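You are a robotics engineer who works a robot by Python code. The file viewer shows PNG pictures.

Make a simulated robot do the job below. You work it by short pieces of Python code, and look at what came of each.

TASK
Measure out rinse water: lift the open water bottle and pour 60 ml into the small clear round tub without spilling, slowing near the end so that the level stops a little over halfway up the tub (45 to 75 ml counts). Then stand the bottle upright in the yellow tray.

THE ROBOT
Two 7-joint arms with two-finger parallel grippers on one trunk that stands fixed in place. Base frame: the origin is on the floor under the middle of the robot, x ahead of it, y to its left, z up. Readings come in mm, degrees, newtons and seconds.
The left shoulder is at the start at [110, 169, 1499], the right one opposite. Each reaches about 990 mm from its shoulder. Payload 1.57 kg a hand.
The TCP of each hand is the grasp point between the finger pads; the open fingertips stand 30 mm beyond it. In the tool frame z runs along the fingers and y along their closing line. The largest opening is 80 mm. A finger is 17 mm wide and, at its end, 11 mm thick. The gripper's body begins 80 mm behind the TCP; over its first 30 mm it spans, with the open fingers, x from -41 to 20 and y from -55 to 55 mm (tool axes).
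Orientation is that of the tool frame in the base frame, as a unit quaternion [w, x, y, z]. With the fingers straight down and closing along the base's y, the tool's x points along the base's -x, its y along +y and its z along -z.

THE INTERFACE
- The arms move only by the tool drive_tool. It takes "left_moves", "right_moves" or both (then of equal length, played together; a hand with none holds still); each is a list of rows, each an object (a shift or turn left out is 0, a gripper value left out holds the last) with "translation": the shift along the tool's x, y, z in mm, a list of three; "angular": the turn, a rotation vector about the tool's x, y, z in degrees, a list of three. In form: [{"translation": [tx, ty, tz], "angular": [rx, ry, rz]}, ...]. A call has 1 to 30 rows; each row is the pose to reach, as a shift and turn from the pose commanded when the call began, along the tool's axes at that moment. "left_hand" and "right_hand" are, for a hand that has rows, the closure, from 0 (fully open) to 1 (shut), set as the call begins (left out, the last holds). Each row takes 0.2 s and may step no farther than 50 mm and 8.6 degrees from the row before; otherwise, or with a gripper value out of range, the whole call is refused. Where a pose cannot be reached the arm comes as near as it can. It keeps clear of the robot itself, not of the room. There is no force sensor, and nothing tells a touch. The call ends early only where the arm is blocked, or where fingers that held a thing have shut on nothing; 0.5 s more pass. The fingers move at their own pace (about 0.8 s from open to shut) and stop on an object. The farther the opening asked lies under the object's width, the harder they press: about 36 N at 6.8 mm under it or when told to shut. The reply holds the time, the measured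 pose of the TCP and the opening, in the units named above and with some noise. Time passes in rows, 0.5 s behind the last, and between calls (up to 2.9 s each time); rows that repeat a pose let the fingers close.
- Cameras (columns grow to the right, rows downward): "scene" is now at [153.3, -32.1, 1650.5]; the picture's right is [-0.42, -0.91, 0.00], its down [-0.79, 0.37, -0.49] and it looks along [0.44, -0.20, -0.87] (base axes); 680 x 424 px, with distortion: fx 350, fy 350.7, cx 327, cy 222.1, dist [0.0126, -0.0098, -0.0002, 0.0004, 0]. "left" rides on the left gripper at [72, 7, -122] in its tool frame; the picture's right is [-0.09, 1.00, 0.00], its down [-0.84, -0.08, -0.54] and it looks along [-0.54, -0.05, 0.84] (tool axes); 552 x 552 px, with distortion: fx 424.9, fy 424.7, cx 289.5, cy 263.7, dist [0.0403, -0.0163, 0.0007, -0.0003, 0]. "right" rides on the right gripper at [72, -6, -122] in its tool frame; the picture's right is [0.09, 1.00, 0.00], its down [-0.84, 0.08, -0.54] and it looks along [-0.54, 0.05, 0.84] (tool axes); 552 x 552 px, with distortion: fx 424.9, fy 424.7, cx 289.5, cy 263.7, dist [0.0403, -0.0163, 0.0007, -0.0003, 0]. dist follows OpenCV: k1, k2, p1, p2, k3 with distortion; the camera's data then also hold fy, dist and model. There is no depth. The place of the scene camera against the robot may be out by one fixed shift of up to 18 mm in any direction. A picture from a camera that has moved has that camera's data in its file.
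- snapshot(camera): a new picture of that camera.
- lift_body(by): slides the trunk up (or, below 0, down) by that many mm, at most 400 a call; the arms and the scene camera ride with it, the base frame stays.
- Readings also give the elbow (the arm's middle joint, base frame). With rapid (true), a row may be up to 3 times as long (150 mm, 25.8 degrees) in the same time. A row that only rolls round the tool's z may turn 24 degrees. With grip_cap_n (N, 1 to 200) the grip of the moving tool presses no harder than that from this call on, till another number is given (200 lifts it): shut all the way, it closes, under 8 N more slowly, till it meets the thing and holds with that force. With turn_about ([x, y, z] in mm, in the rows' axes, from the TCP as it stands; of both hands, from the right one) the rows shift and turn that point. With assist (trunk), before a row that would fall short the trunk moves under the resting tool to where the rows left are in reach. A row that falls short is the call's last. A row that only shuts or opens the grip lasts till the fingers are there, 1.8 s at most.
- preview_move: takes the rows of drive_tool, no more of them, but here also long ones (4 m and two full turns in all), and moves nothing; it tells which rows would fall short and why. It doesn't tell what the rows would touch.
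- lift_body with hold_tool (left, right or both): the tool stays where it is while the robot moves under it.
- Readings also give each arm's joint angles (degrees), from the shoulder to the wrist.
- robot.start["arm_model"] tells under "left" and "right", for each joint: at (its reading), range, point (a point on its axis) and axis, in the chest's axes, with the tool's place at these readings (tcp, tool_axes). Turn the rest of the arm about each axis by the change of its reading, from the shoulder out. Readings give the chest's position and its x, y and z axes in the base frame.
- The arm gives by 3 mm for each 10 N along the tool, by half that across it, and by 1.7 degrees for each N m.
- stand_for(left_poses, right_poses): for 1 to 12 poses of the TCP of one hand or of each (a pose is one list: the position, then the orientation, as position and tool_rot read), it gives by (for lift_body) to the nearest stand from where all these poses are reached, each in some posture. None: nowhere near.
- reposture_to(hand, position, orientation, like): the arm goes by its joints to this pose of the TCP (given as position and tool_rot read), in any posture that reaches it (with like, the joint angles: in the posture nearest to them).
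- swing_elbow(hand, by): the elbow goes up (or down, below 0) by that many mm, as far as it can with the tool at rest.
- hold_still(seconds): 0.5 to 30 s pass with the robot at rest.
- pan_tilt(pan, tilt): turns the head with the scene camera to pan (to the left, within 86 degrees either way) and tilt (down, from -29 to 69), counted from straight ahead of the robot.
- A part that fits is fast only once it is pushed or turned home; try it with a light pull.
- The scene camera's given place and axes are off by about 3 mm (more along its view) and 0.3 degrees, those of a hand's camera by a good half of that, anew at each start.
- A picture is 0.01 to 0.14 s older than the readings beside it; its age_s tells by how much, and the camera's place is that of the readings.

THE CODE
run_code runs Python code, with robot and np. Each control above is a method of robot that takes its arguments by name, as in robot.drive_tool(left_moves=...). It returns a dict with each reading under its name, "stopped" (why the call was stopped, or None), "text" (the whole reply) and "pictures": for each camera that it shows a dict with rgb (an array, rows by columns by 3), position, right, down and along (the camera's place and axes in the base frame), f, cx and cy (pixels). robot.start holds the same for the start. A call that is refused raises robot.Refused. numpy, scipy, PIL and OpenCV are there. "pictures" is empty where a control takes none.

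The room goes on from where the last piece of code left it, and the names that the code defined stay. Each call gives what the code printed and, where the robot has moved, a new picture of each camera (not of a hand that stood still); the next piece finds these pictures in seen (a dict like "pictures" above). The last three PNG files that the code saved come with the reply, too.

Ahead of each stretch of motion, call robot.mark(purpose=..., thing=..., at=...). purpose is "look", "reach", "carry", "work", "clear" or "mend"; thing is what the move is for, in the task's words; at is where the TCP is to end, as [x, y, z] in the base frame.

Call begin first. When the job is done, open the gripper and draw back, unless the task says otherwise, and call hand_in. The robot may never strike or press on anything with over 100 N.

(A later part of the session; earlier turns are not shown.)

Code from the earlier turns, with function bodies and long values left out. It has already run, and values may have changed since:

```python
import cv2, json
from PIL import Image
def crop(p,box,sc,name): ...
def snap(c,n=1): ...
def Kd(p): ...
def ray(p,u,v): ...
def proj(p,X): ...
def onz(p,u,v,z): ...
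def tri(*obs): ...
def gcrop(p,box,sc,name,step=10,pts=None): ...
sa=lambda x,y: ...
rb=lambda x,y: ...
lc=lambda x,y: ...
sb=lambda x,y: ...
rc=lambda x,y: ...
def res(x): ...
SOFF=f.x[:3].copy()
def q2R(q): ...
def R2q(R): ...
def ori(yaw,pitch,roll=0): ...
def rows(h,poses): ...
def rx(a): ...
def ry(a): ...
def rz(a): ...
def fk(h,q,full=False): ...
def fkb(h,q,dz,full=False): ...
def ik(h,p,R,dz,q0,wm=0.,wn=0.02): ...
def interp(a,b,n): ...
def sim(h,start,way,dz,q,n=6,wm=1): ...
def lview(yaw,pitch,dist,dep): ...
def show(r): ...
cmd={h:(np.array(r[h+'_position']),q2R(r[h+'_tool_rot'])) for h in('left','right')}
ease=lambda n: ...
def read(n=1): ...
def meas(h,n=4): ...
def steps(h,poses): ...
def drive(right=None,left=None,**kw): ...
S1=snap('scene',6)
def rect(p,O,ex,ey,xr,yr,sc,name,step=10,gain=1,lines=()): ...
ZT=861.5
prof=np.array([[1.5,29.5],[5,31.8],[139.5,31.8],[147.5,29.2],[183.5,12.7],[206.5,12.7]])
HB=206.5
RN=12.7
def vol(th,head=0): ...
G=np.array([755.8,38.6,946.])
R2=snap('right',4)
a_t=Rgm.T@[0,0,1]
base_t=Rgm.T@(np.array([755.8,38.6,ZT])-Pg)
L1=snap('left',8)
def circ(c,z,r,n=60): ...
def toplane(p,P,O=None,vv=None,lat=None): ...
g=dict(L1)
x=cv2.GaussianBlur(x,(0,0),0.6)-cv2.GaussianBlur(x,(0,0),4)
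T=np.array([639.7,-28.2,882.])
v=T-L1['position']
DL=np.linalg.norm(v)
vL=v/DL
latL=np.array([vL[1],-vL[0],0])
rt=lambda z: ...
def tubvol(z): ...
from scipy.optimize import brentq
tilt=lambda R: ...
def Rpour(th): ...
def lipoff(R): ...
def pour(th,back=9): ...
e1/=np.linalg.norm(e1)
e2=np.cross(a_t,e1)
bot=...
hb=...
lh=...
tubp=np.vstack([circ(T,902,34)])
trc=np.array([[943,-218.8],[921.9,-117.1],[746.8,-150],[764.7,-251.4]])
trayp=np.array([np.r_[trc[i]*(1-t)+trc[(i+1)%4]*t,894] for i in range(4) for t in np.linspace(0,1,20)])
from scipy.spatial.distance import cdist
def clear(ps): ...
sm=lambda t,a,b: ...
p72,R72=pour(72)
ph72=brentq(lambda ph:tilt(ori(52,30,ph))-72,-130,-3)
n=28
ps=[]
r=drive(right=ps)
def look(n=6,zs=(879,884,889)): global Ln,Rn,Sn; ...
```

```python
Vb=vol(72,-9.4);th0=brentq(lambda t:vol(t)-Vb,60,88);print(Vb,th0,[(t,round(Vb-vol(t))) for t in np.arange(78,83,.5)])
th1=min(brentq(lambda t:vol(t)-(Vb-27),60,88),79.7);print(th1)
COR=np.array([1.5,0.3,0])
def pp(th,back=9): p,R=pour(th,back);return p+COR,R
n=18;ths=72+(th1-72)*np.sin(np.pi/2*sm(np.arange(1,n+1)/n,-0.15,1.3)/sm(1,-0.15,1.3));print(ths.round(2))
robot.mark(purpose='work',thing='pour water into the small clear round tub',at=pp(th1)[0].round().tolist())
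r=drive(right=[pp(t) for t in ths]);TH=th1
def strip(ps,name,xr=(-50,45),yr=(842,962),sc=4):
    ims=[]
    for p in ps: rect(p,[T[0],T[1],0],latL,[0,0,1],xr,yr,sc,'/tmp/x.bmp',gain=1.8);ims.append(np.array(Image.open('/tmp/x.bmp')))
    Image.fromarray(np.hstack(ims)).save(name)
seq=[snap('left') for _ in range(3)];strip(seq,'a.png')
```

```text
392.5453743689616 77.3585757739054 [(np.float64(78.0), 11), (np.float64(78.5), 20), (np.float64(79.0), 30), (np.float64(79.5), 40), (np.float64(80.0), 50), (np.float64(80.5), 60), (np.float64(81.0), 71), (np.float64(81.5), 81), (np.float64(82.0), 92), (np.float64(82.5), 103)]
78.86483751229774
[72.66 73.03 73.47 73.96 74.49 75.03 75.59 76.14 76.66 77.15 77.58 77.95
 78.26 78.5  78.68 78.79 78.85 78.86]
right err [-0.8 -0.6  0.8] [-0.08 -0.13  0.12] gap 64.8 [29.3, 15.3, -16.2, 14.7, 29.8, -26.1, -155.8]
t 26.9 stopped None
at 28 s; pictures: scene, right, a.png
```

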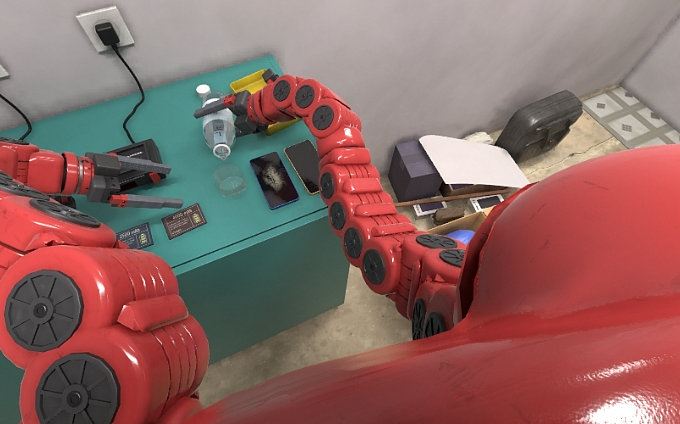

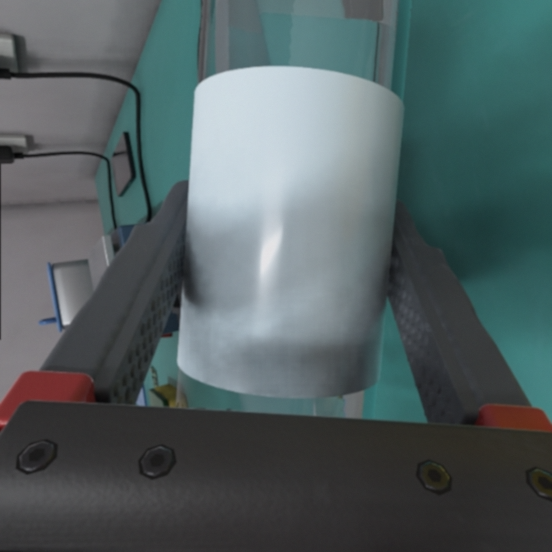

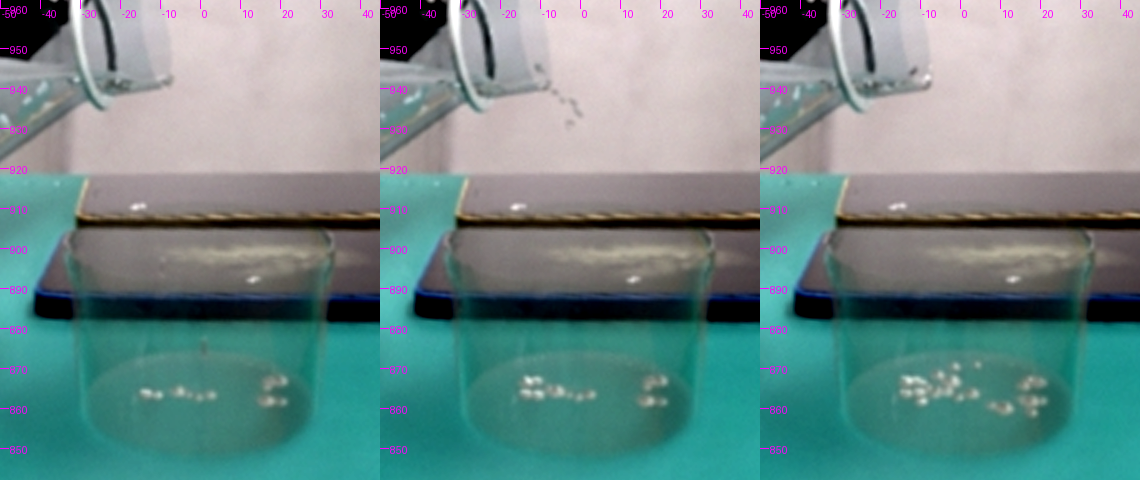

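```python
def arcs(p,zs): 
    out=[]
    for z in zs:
        P=circ(T,z,rt(z),24);out.append(toplane(p,P))
    return out
Ln=snap('left',1)
rect(Ln,[T[0],T[1],0],latL,[0,0,1],(-70,50),(840,975),7,'a.png',gain=1.8);
```

```text
at 28 s; pictures: a.png
```

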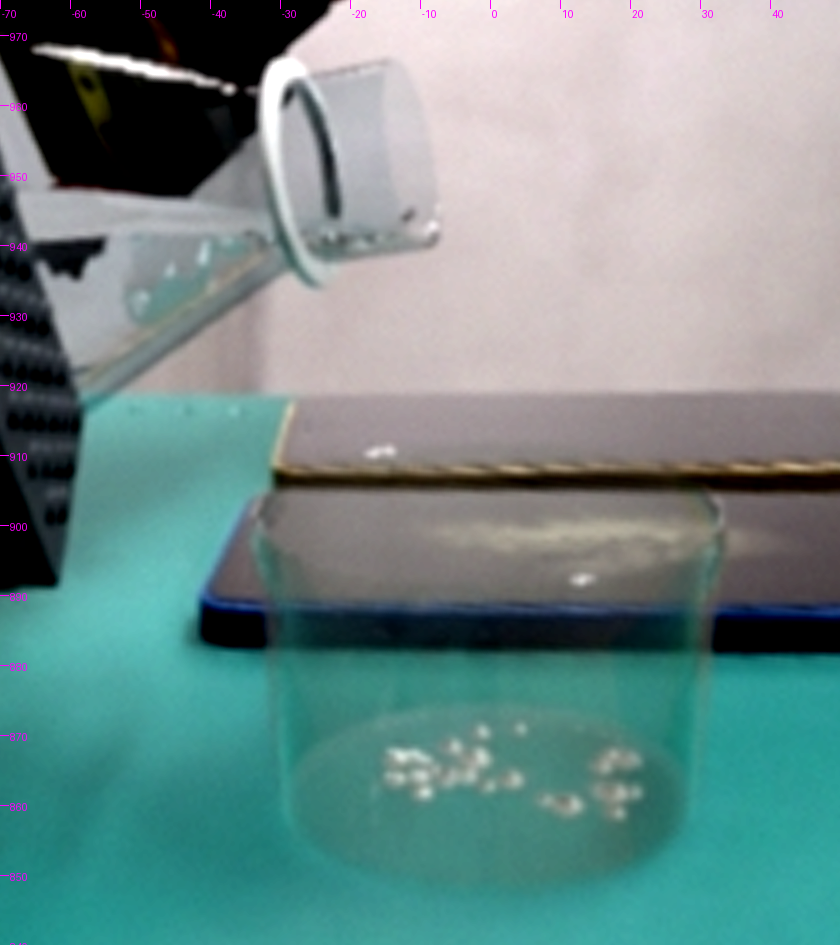

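```python
n=10;e=ease(n);th2=81.0
r=drive(right=[pp(TH+(th2-TH)*t,9+3*t) for t in e]);TH=th2
seq=[snap('left') for _ in range(3)];strip(seq,'a.png')
rect(seq[-1],[T[0],T[1],0],latL,[0,0,1],(-70,50),(840,975),7,'b.png',gain=1.8);
```

```text
right err [-1.  -0.1  1.1] [-0.2  -0.06 -0.09] gap 64.8 [28.7, 15.5, -16.0, 14.4, 30.0, -25.7, -158.6]
t 30.5 stopped None
at 33 s; pictures: scene, a.png, b.png
```

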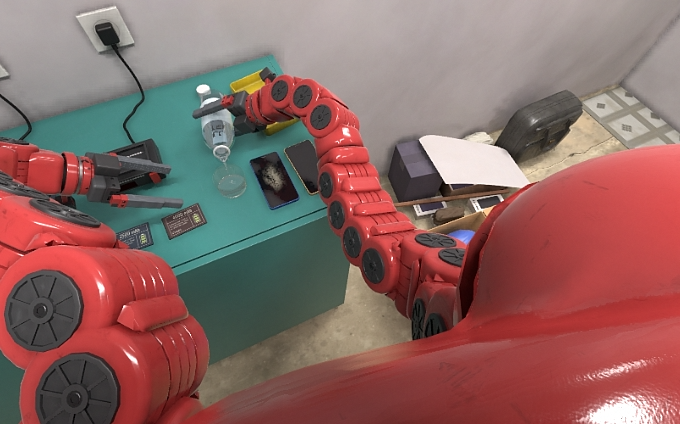

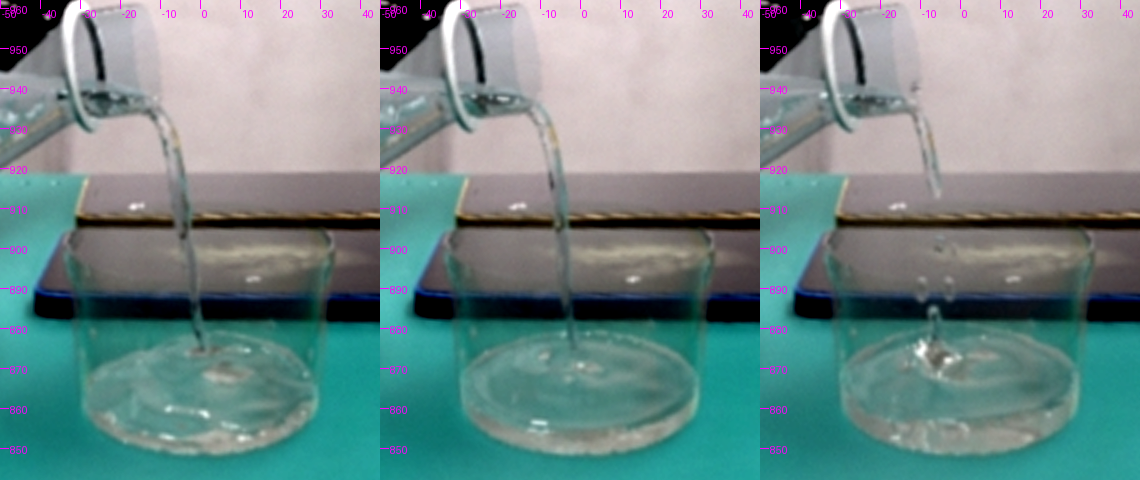

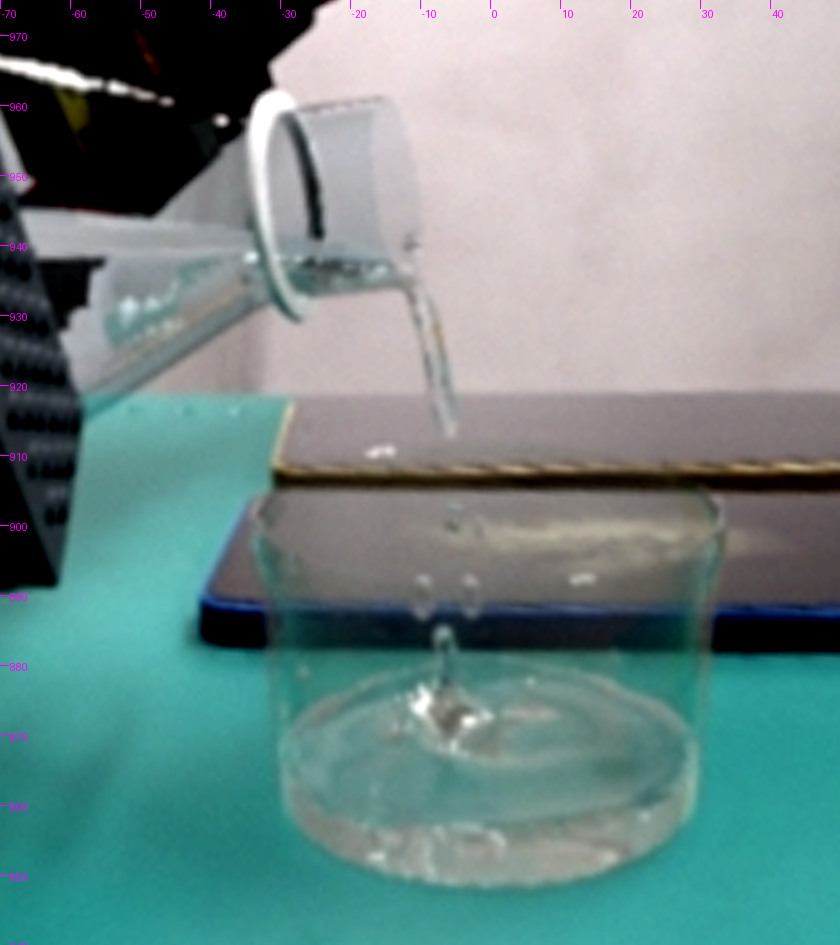

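```python
def gauge(p,name,gain=1.8):
    from PIL import ImageDraw
    xr=(-60,60);yr=(840,950);sc=8
    rect(p,[T[0],T[1],0],latL,[0,0,1],xr,yr,sc,name,gain=gain);im=Image.open(name);d=ImageDraw.Draw(im)
    for ml in range(0,81,10):
        z=brentq(lambda z:tubvol(z)-ml,860,902)
        for dv,col,x0 in((-vL,(255,0,0),4),(vL,(255,255,0),-12),(latL,(0,0,255),3)):
            x,y=toplane(p,np.array([np.r_[T[:2],z]+rt(z)*dv]))[0];u=(x+x0-xr[0])*sc;v=(yr[1]-y)*sc
            d.line([(u,v),(u+14,v)],fill=col);d.text((u+16,v-5),str(ml),fill=col)
    im.save(name)
Ln=snap('left',1);gauge(Ln,'a.png')
```

```text
at 36 s; pictures: a.png
```

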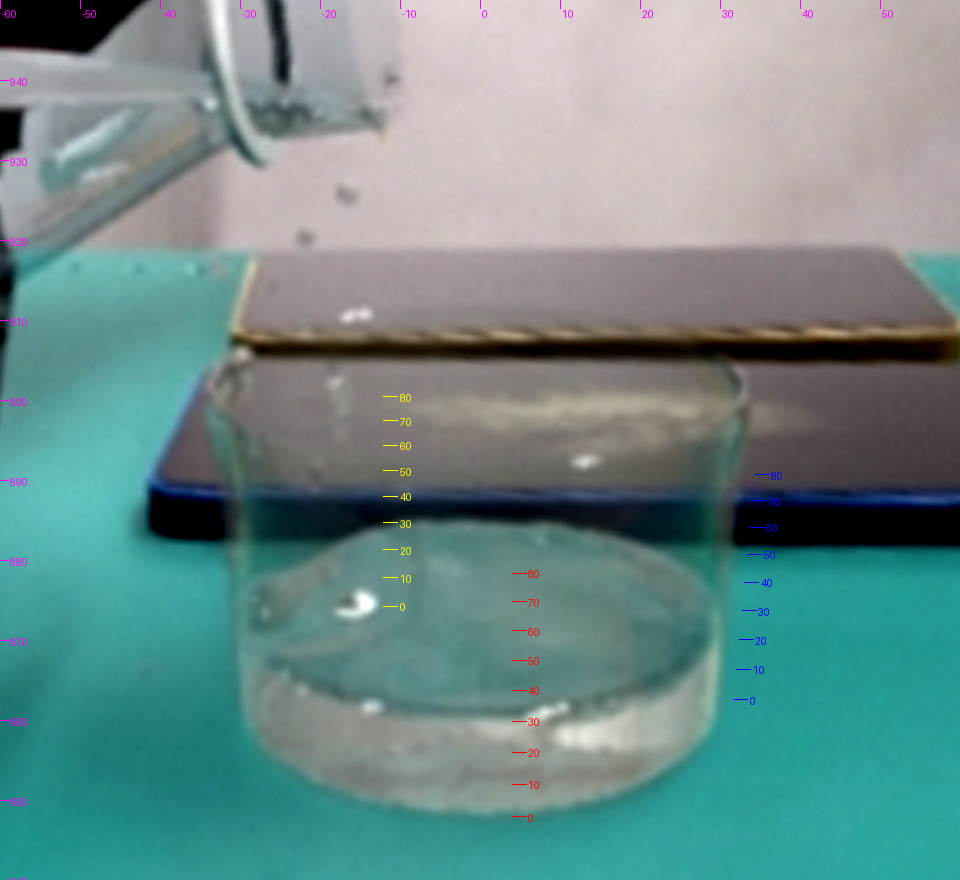

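```python
def pz(th,back,z): p,R=pp(th,back);p[2]=z;return p,R
z0=cmd['right'][0][2];th3=82.5;n=9
ps=[pz(TH+(th3-TH)*sm(t,-0.15,1),12-12*sm(t,-0.05,0.65),z0+(925-z0)*sm(t,0,0.7)) for t in np.arange(1,n+1)/n]
r=drive(right=ps);TH=th3
seq=[snap('left') for _ in range(4)]
n=8;th4=78.5
r=drive(right=[pz(TH+(th4-TH)*t,0,925+2*t) for t in ease(n)]);TH=th4
seq2=[snap('left') for _ in range(1)]
strip(seq+seq2,'a.png',sc=3);gauge(seq2[-1],'b.png')
```

```text
right err [-1.4  0.   0.9] [ 0.25 -0.09 -0.5 ] gap 64.8 [27.6, 14.3, -15.8, 15.9, 29.0, -26.5, -159.7]
t 41.6 stopped None
right err [-1.5  0.2  0.5] [-0.22  0.01 -0.06] gap 64.8 [28.4, 14.3, -16.1, 16.0, 28.6, -26.9, -154.8]
t 46.0 stopped None
at 47 s; pictures: scene, right, a.png, b.png
```

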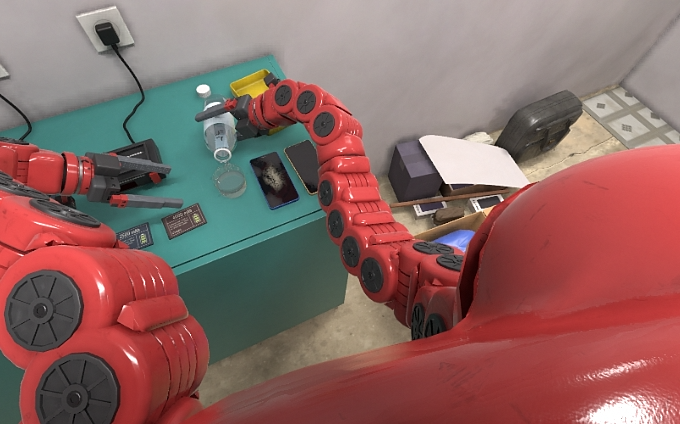

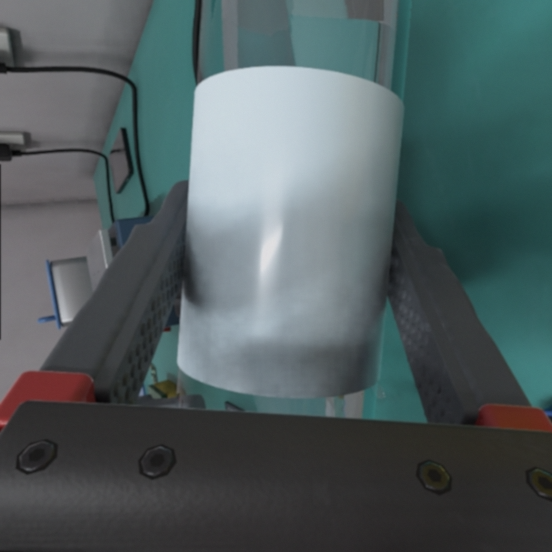

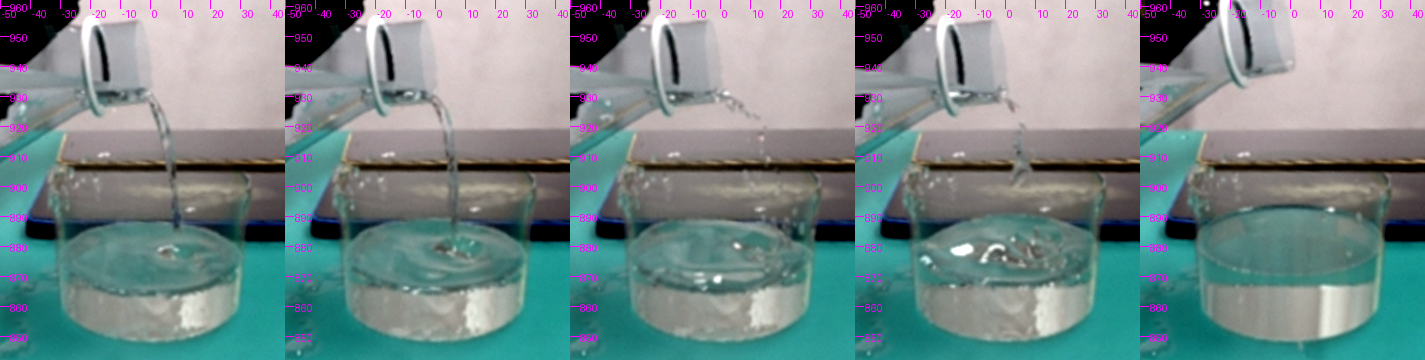

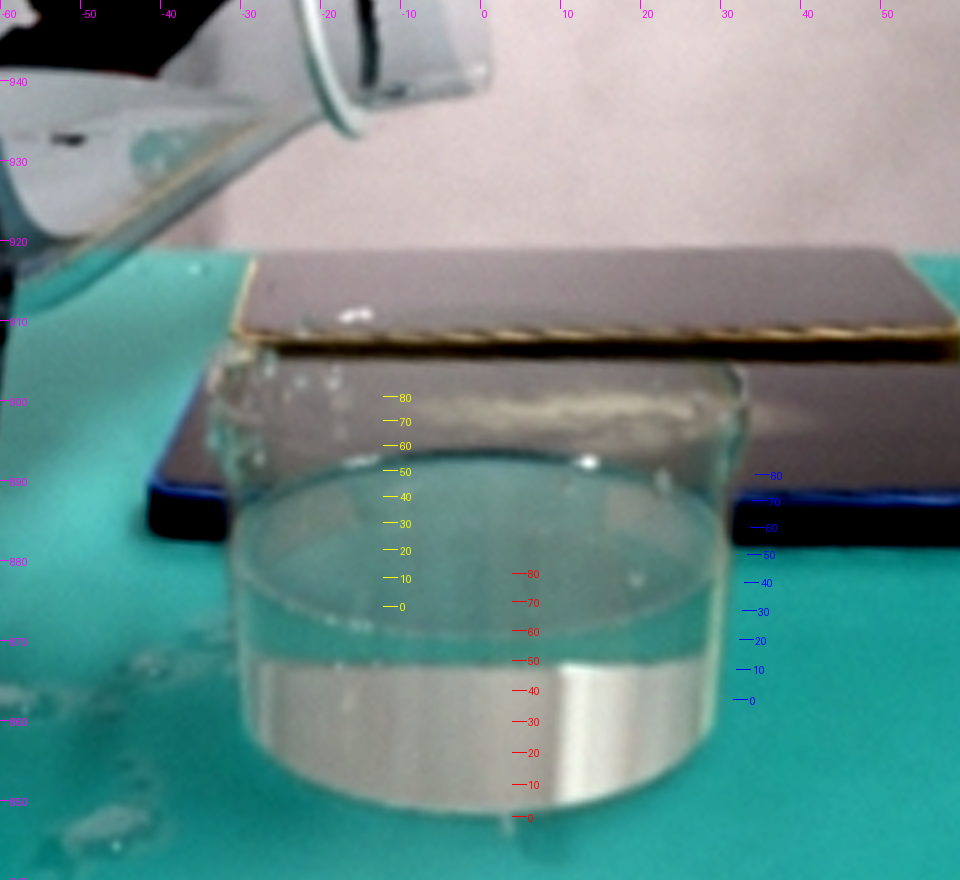

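```python
Ln=snap('left',6);Sn=snap('scene',4);Sn['position']=Sn['position']+SOFF
rect(Ln,[0,0,ZT],[-1,0,0],[0,-1,0],(-760,-580),(-50,110),5,'a.png',gain=2.2)
gauge(Ln,'b.png')
TC=trc.mean(0);print(TC)
Rp=ori(30,30);ZF=2.0
PP=np.r_[TC[0]-8,TC[1]-1.5,G[2]+ZF]
p0,Rc=cmd['right'];ph0=brentq(lambda ph:tilt(ori(52,30,ph))-TH,-130,-3)
n=30;ps=[]
for t in np.arange(1,n+1)/n:
    u=sm(t,0.3,0.95);p=p0+(PP-p0)*u;p[2]=p0[2]+(1008-p0[2])*sm(t,0,0.45)+(990-1008)*sm(t,0.8,1.0)
    ps.append((p,ori(52+(30-52)*u,30,ph0*(1-sm(t,0,0.7)))))
clear(ps);print(steps('right',ps))
print(robot.preview_move(right_moves=rows('right',ps[::2]+[(PP,Rp),(PP-125*Rp[:,2],Rp)]))['text'])
gcrop(S1,(220,50,320,150),8,'c.png',pts=proj(S1,trayp))
```

```text
[ 844.1   -184.325]
[760. -50. 928.] tilt 78.0 botz 18 handz 12 left 79 tub 21 tray 41
[760. -50. 932.] tilt 76.7 botz 20 handz 16 left 79 tub 25 tray 42
[760. -50. 937.] tilt 74.5 botz 22 handz 22 left 79 tub 31 tray 42
[760. -50. 944.] tilt 71.6 botz 26 handz 28 left 79 tub 39 tray 42
[760. -50. 952.] tilt 68.0 botz 30 handz 36 left 81 tub 49 tray 42
[760. -50. 961.] tilt 63.8 botz 34 handz 45 left 84 tub 59 tray 43
[760. -50. 970.] tilt 59.2 botz 38 handz 54 left 89 tub 64 tray 45
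[760. -50. 979.] tilt 54.1 botz 42 handz 64 left 96 tub 69 tray 47
[760. -50. 987.] tilt 48.7 botz 46 handz 74 left 103 tub 76 tray 50
[760. -51. 994.] tilt 43.2 botz 49 handz 83 left 103 tub 82 tray 53
[ 762.  -54. 1001.] tilt 37.5 botz 52 handz 92 left 105 tub 88 tray 53
[ 765.  -58. 1005.] tilt 31.8 botz 55 handz 99 left 109 tub 94 tray 52
[ 768.  -64. 1008.] tilt 26.3 botz 56 handz 105 left 115 tub 99 tray 49
[ 772.  -72. 1008.] tilt 21.0 botz 55 handz 108 left 123 tub 104 tray 44
[ 777.  -80. 1008.] tilt 16.0 botz 55 handz 112 left 132 tub 105 tray 39
[ 782.  -90. 1008.] tilt 11.6 botz 56 handz 115 left 143 tub 108 tray 35
[ 788. -100. 1008.] tilt 7.7 botz 57 handz 115 left 155 tub 111 tray 31
[ 793. -110. 1008.] tilt 4.4 botz 58 handz 115 left 166 tub 117 tray 29
[ 799. -120. 1008.] tilt 2.0 botz 59 handz 116 left 178 tub 123 tray 28
[ 805. -131. 1008.] tilt 0.5 botz 60 handz 116 left 189 tub 132 tray 28
[ 811. -141. 1008.] tilt 0.2 botz 60 handz 116 left 201 tub 141 tray 28
[ 816. -150. 1008.] tilt 0.2 botz 60 handz 116 left 213 tub 151 tray 28
[ 821. -159. 1008.] tilt 0.2 botz 60 handz 116 left 223 tub 160 tray 28
[ 826. -167. 1008.] tilt 0.2 botz 60 handz 116 left 232 tub 168 tray 28
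[ 830. -174. 1007.] tilt 0.2 botz 59 handz 115 left 240 tub 175 tray 28
[ 833. -180. 1003.] tilt 0.2 botz 56 handz 111 left 246 tub 180 tray 28
[ 835. -184.  999.] tilt 0.2 botz 51 handz 107 left 250 tub 184 tray 27
[ 836. -186.  995.] tilt 0.2 botz 47 handz 103 left 252 tub 186 tray 25
[ 836. -186.  991.] tilt 0.2 botz 44 handz 99 left 251 tub 184 tray 23
[ 836. -186.  990.] tilt 0.2 botz 42 handz 98 left 251 tub 183 tray 23
(np.float64(12.002052830547068), np.float64(7.05951053188333))
every row is in reach
at 47 s; pictures: scene, a.png, b.png, c.png
```

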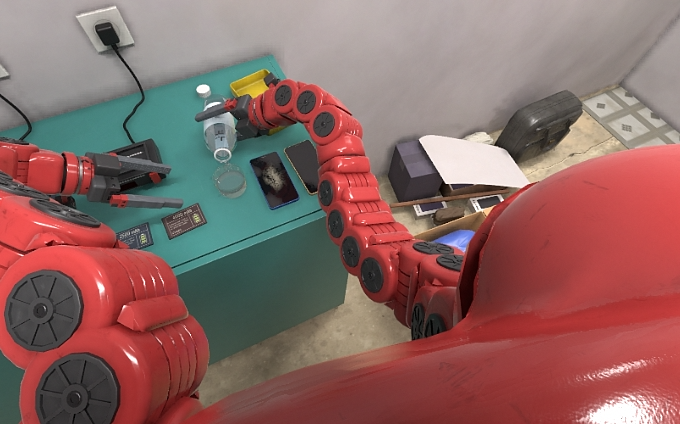

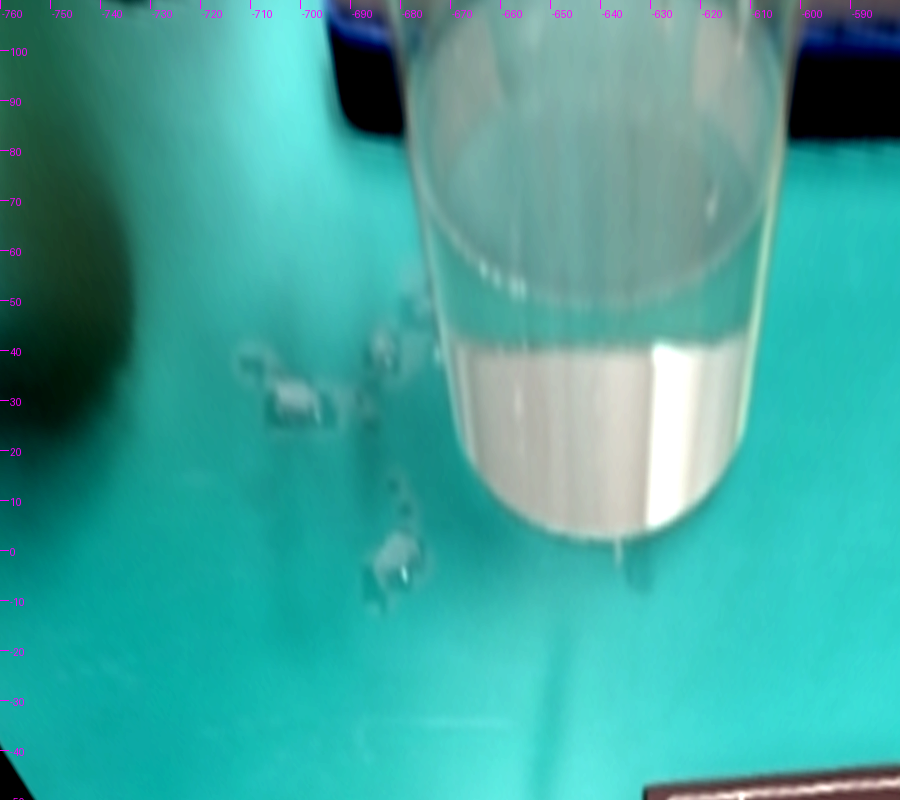

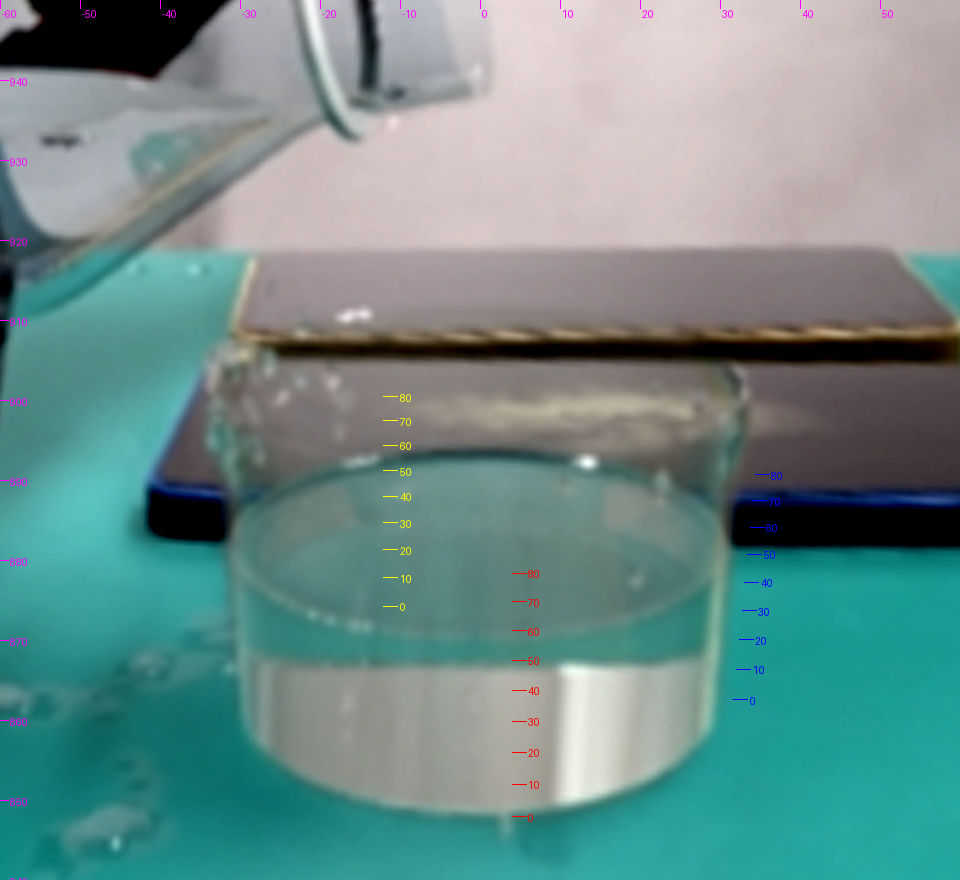

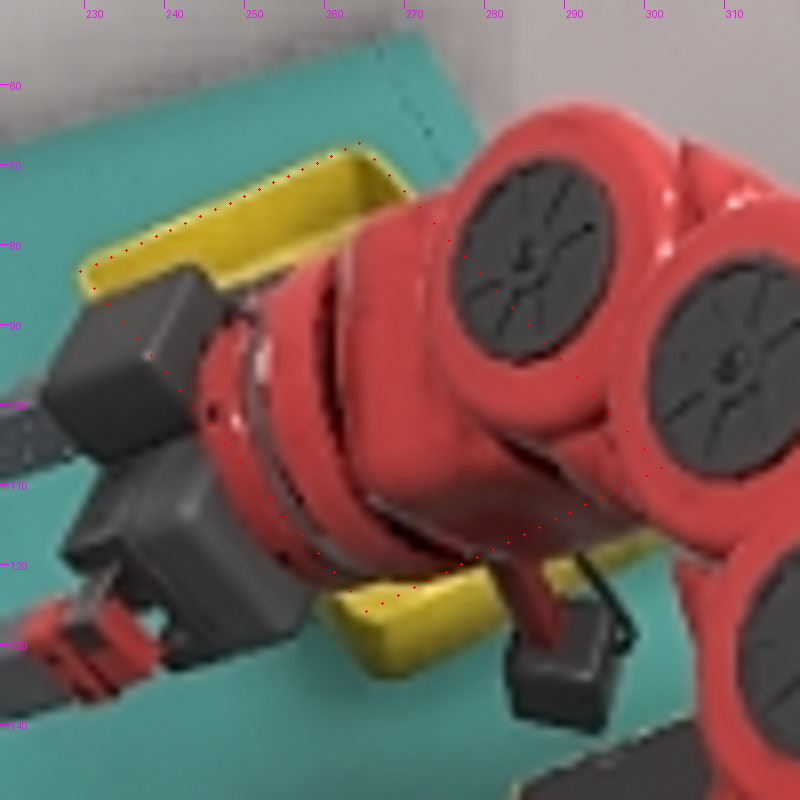

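```python
robot.mark(purpose='carry',thing='water bottle, into the yellow tray',at=PP.round().tolist())
r=drive(right=ps)
ez=r['right_position'][2]-cmd['right'][0][2]
if r['stopped'] is None and r['right_finger_gap']>62 and np.linalg.norm(r['right_position']-cmd['right'][0])<4:
    p0=cmd['right'][0];PP[2]=948.3
    r=drive(right=[(p0+(PP-p0)*t,Rp) for t in(0.08,0.27,0.52,0.74,0.88,0.96,1.0)])
    print(r['right_position'])
    R3=snap('right',2)
    Image.fromarray(np.hstack([R2['rgb'][:420,150:430],R3['rgb'][:420,150:430]])).resize((1120,840),Image.BICUBIC).save('a.png')
```

```text
right err [ 0.1 -1.   1.7] [-0.08 -0.06  0.07] gap 64.8 [44.8, 19.5, -21.9, 10.8, 19.1, -21.1, -46.5]
t 53.7 stopped None
right err [-0.8 -1.   3.1] [-0.08 -0.06  0.07] gap 64.8 [44.2, 19.1, -20.8, 9.3, 22.1, -19.1, -51.4]
t 55.5 stopped None
[835.3, -186.8, 951.4]
at 55 s; pictures: scene, right, a.png
```

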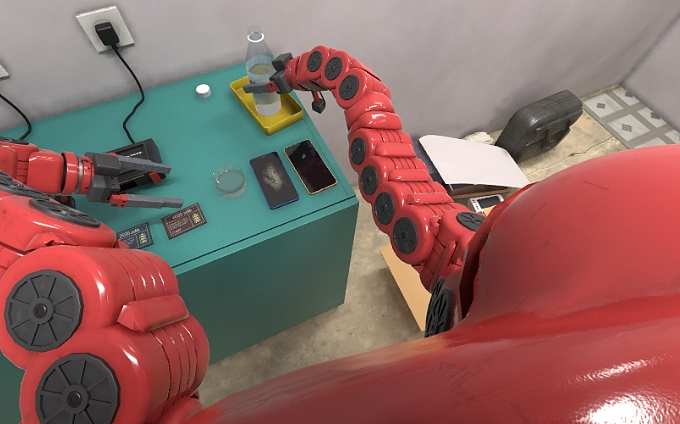

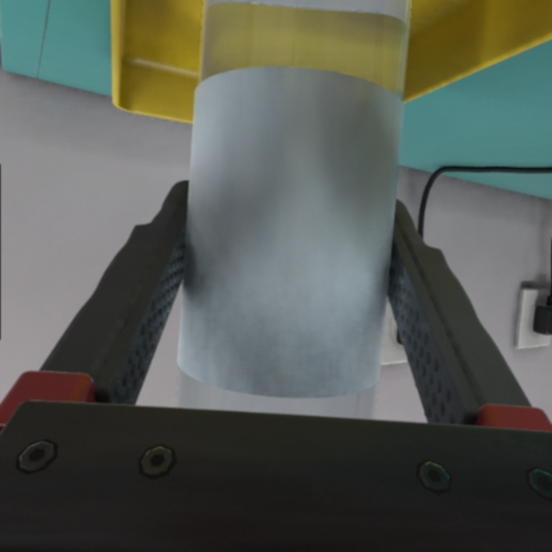

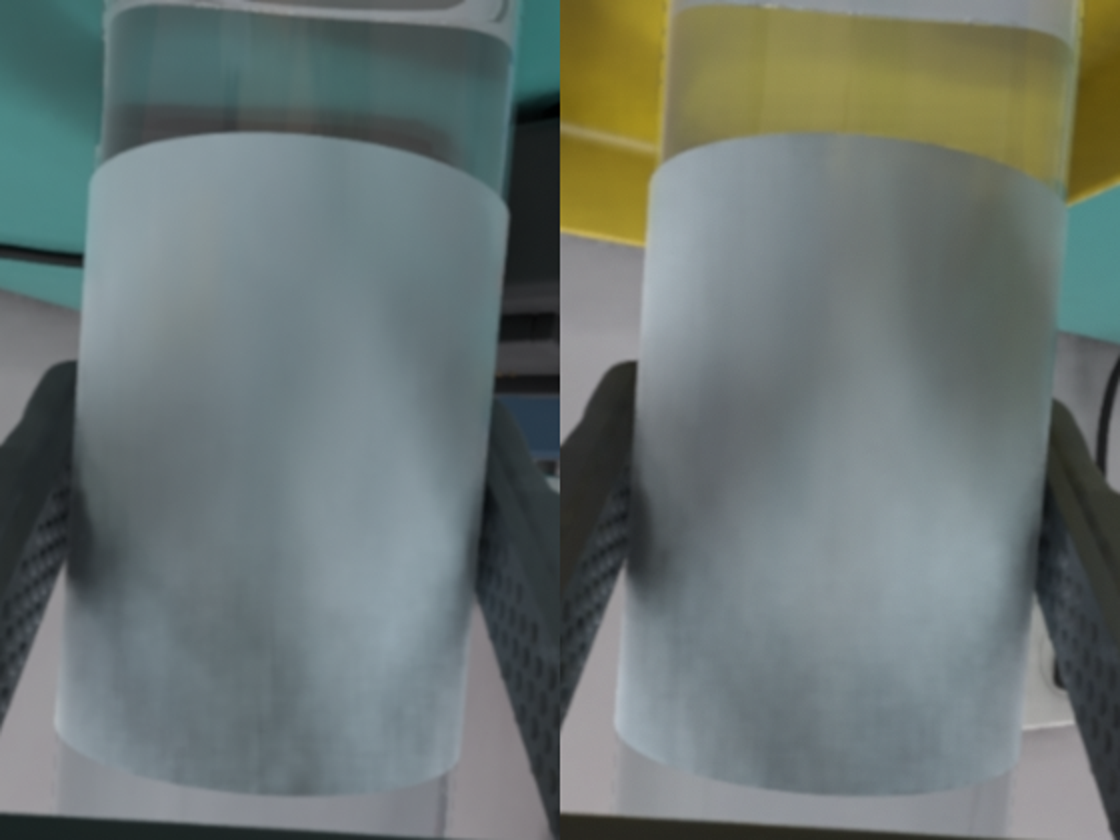

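```python
n=9;pr,Rr=cmd['right'];pl_,Rl_=cmd['left']
rb_=[(pr-130*t*Rr[:,2],Rr) for t in ease(n)]
lb=None
for dv in([0,60,45],[15,60,40],[20,60,20]):
    c=[(pl_+np.array(dv)*t,Rl_) for t in ease(n)]
    tx=robot.preview_move(right_moves=rows('right',rb_),left_moves=rows('left',c))['text'];print(dv,tx)
    if 'every row' in tx: lb=c;break
robot.mark(purpose='clear',thing='water bottle in the yellow tray',at=rb_[-1][0].round().tolist())
r=drive(right=[cmd['right']],right_hand=0)
if r['right_finger_gap']>78:
    r=drive(right=rb_,left=lb)
Ln=snap('left',4);Sn=snap('scene',3);Sn['position']=Sn['position']+SOFF
gauge(Ln,'a.png');gcrop(Sn,(80,0,380,260),4,'b.png',20,pts=proj(Sn,np.vstack([trayp,circ(T,902,33.6,16)])))
```

```text
[0, 60, 45] every row is in reach
right err [-0.5  0.3  0.4] [0.03 0.08 0.29] gap 79.7 [44.2, 19.1, -20.7, 9.3, 22.2, -19.0, -51.4]
t 56.0 stopped None
right err [-1.   2.5  1.8] [-0.08  0.   -0.2 ] gap 79.7 [43.4, 12.6, -21.2, 23.3, 14.4, -33.1, -49.0]
left err [-0.8 -0.4  0.4] [-0.34  0.05  0.2 ] gap 80.1 [-28.4, 37.3, 35.6, -4.6, 18.4, -36.0, -122.7]
t 58.3 stopped None
at 58 s; pictures: scene, right, left, a.png, b.png
```

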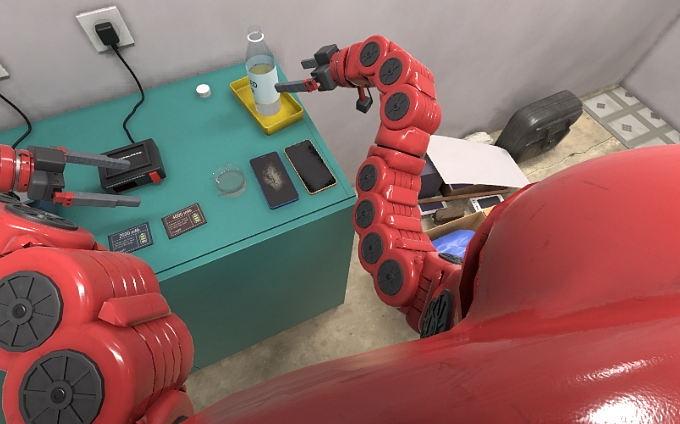

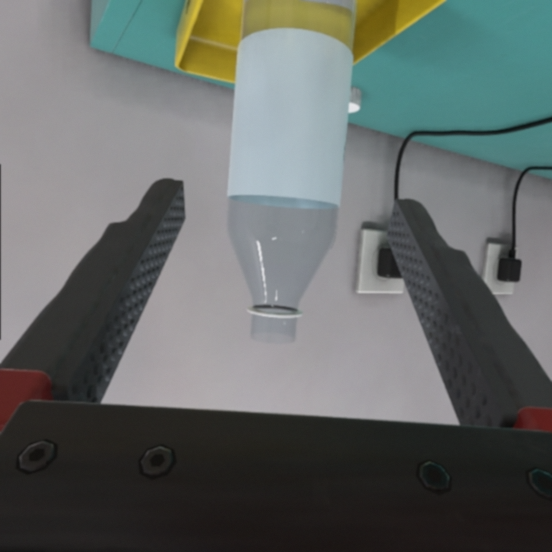

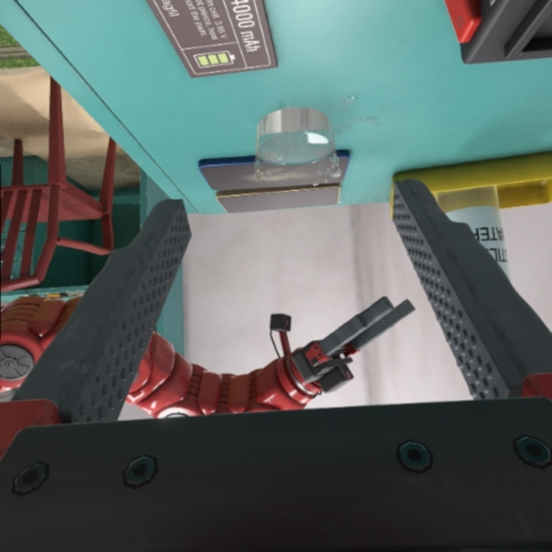

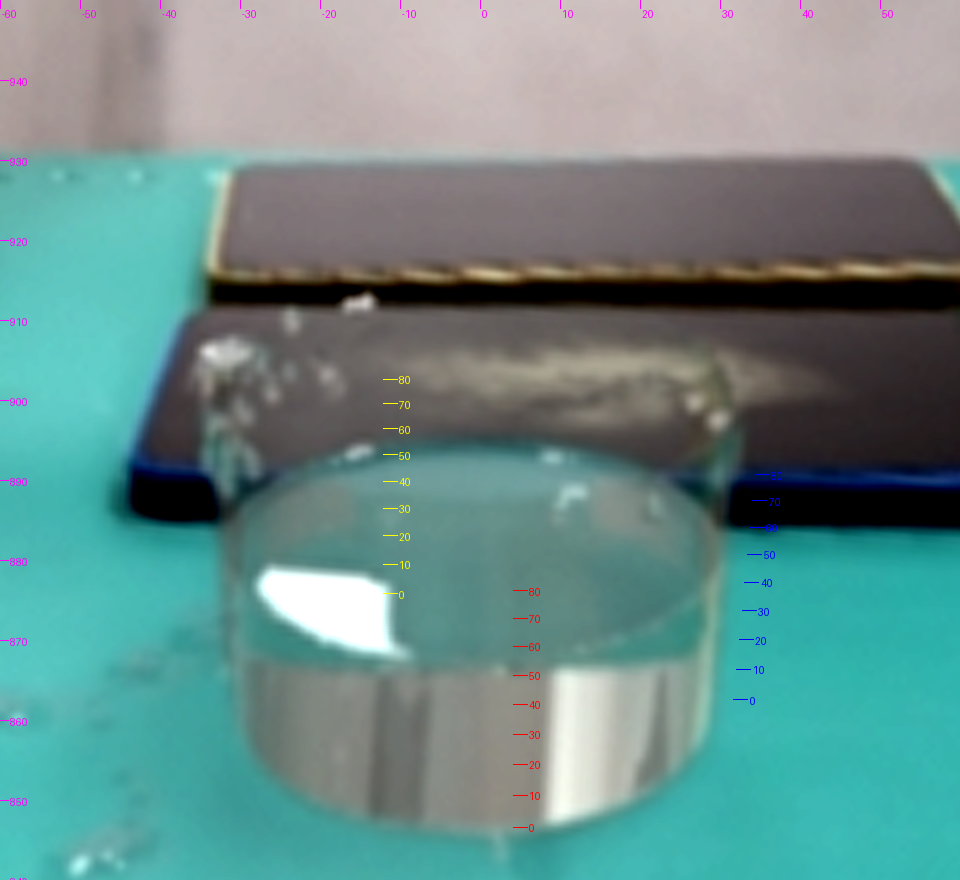

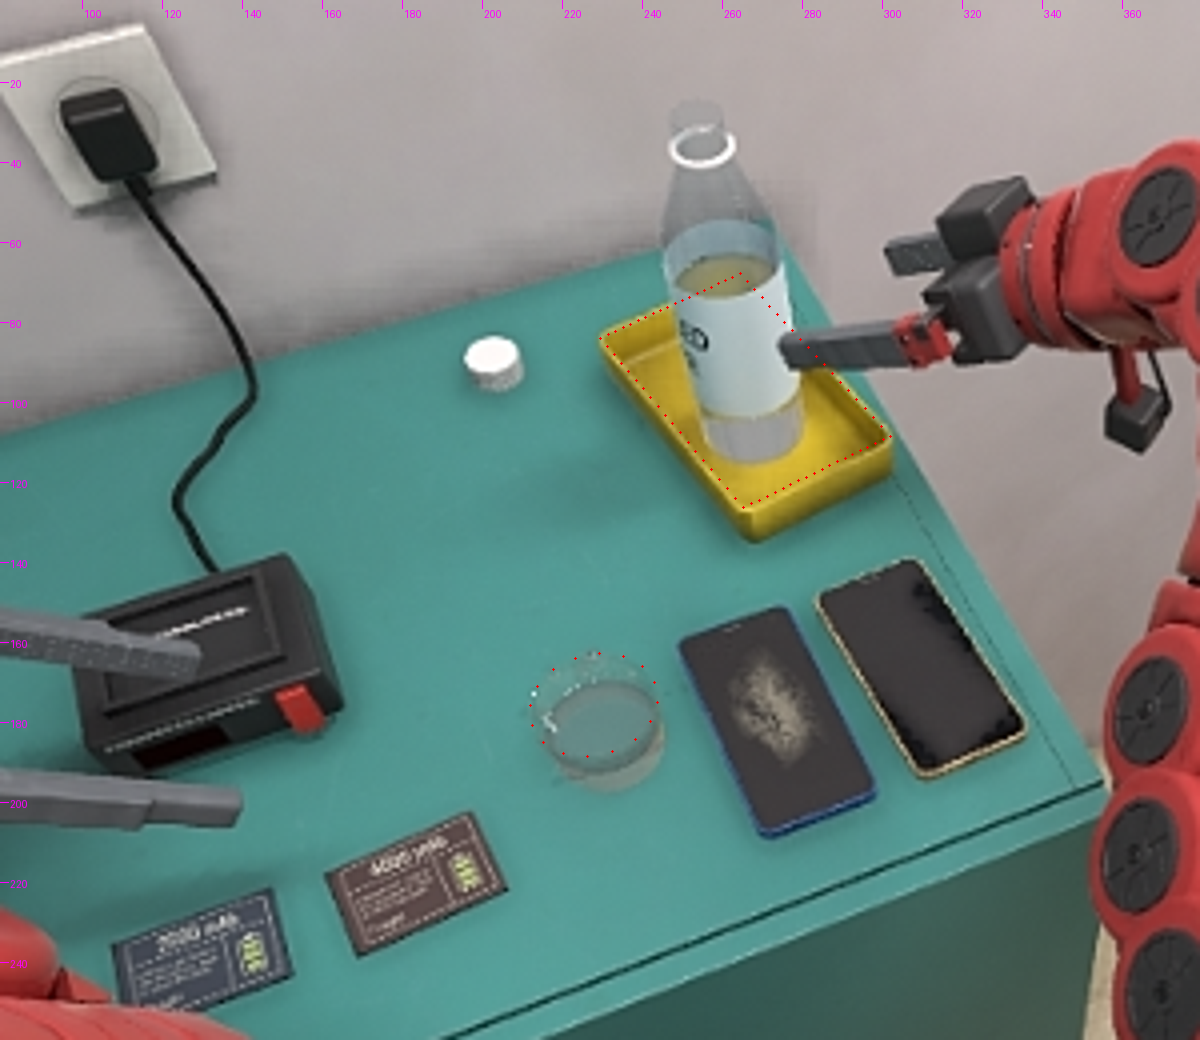

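Request:
hand_in()

```text
Handed in.
```

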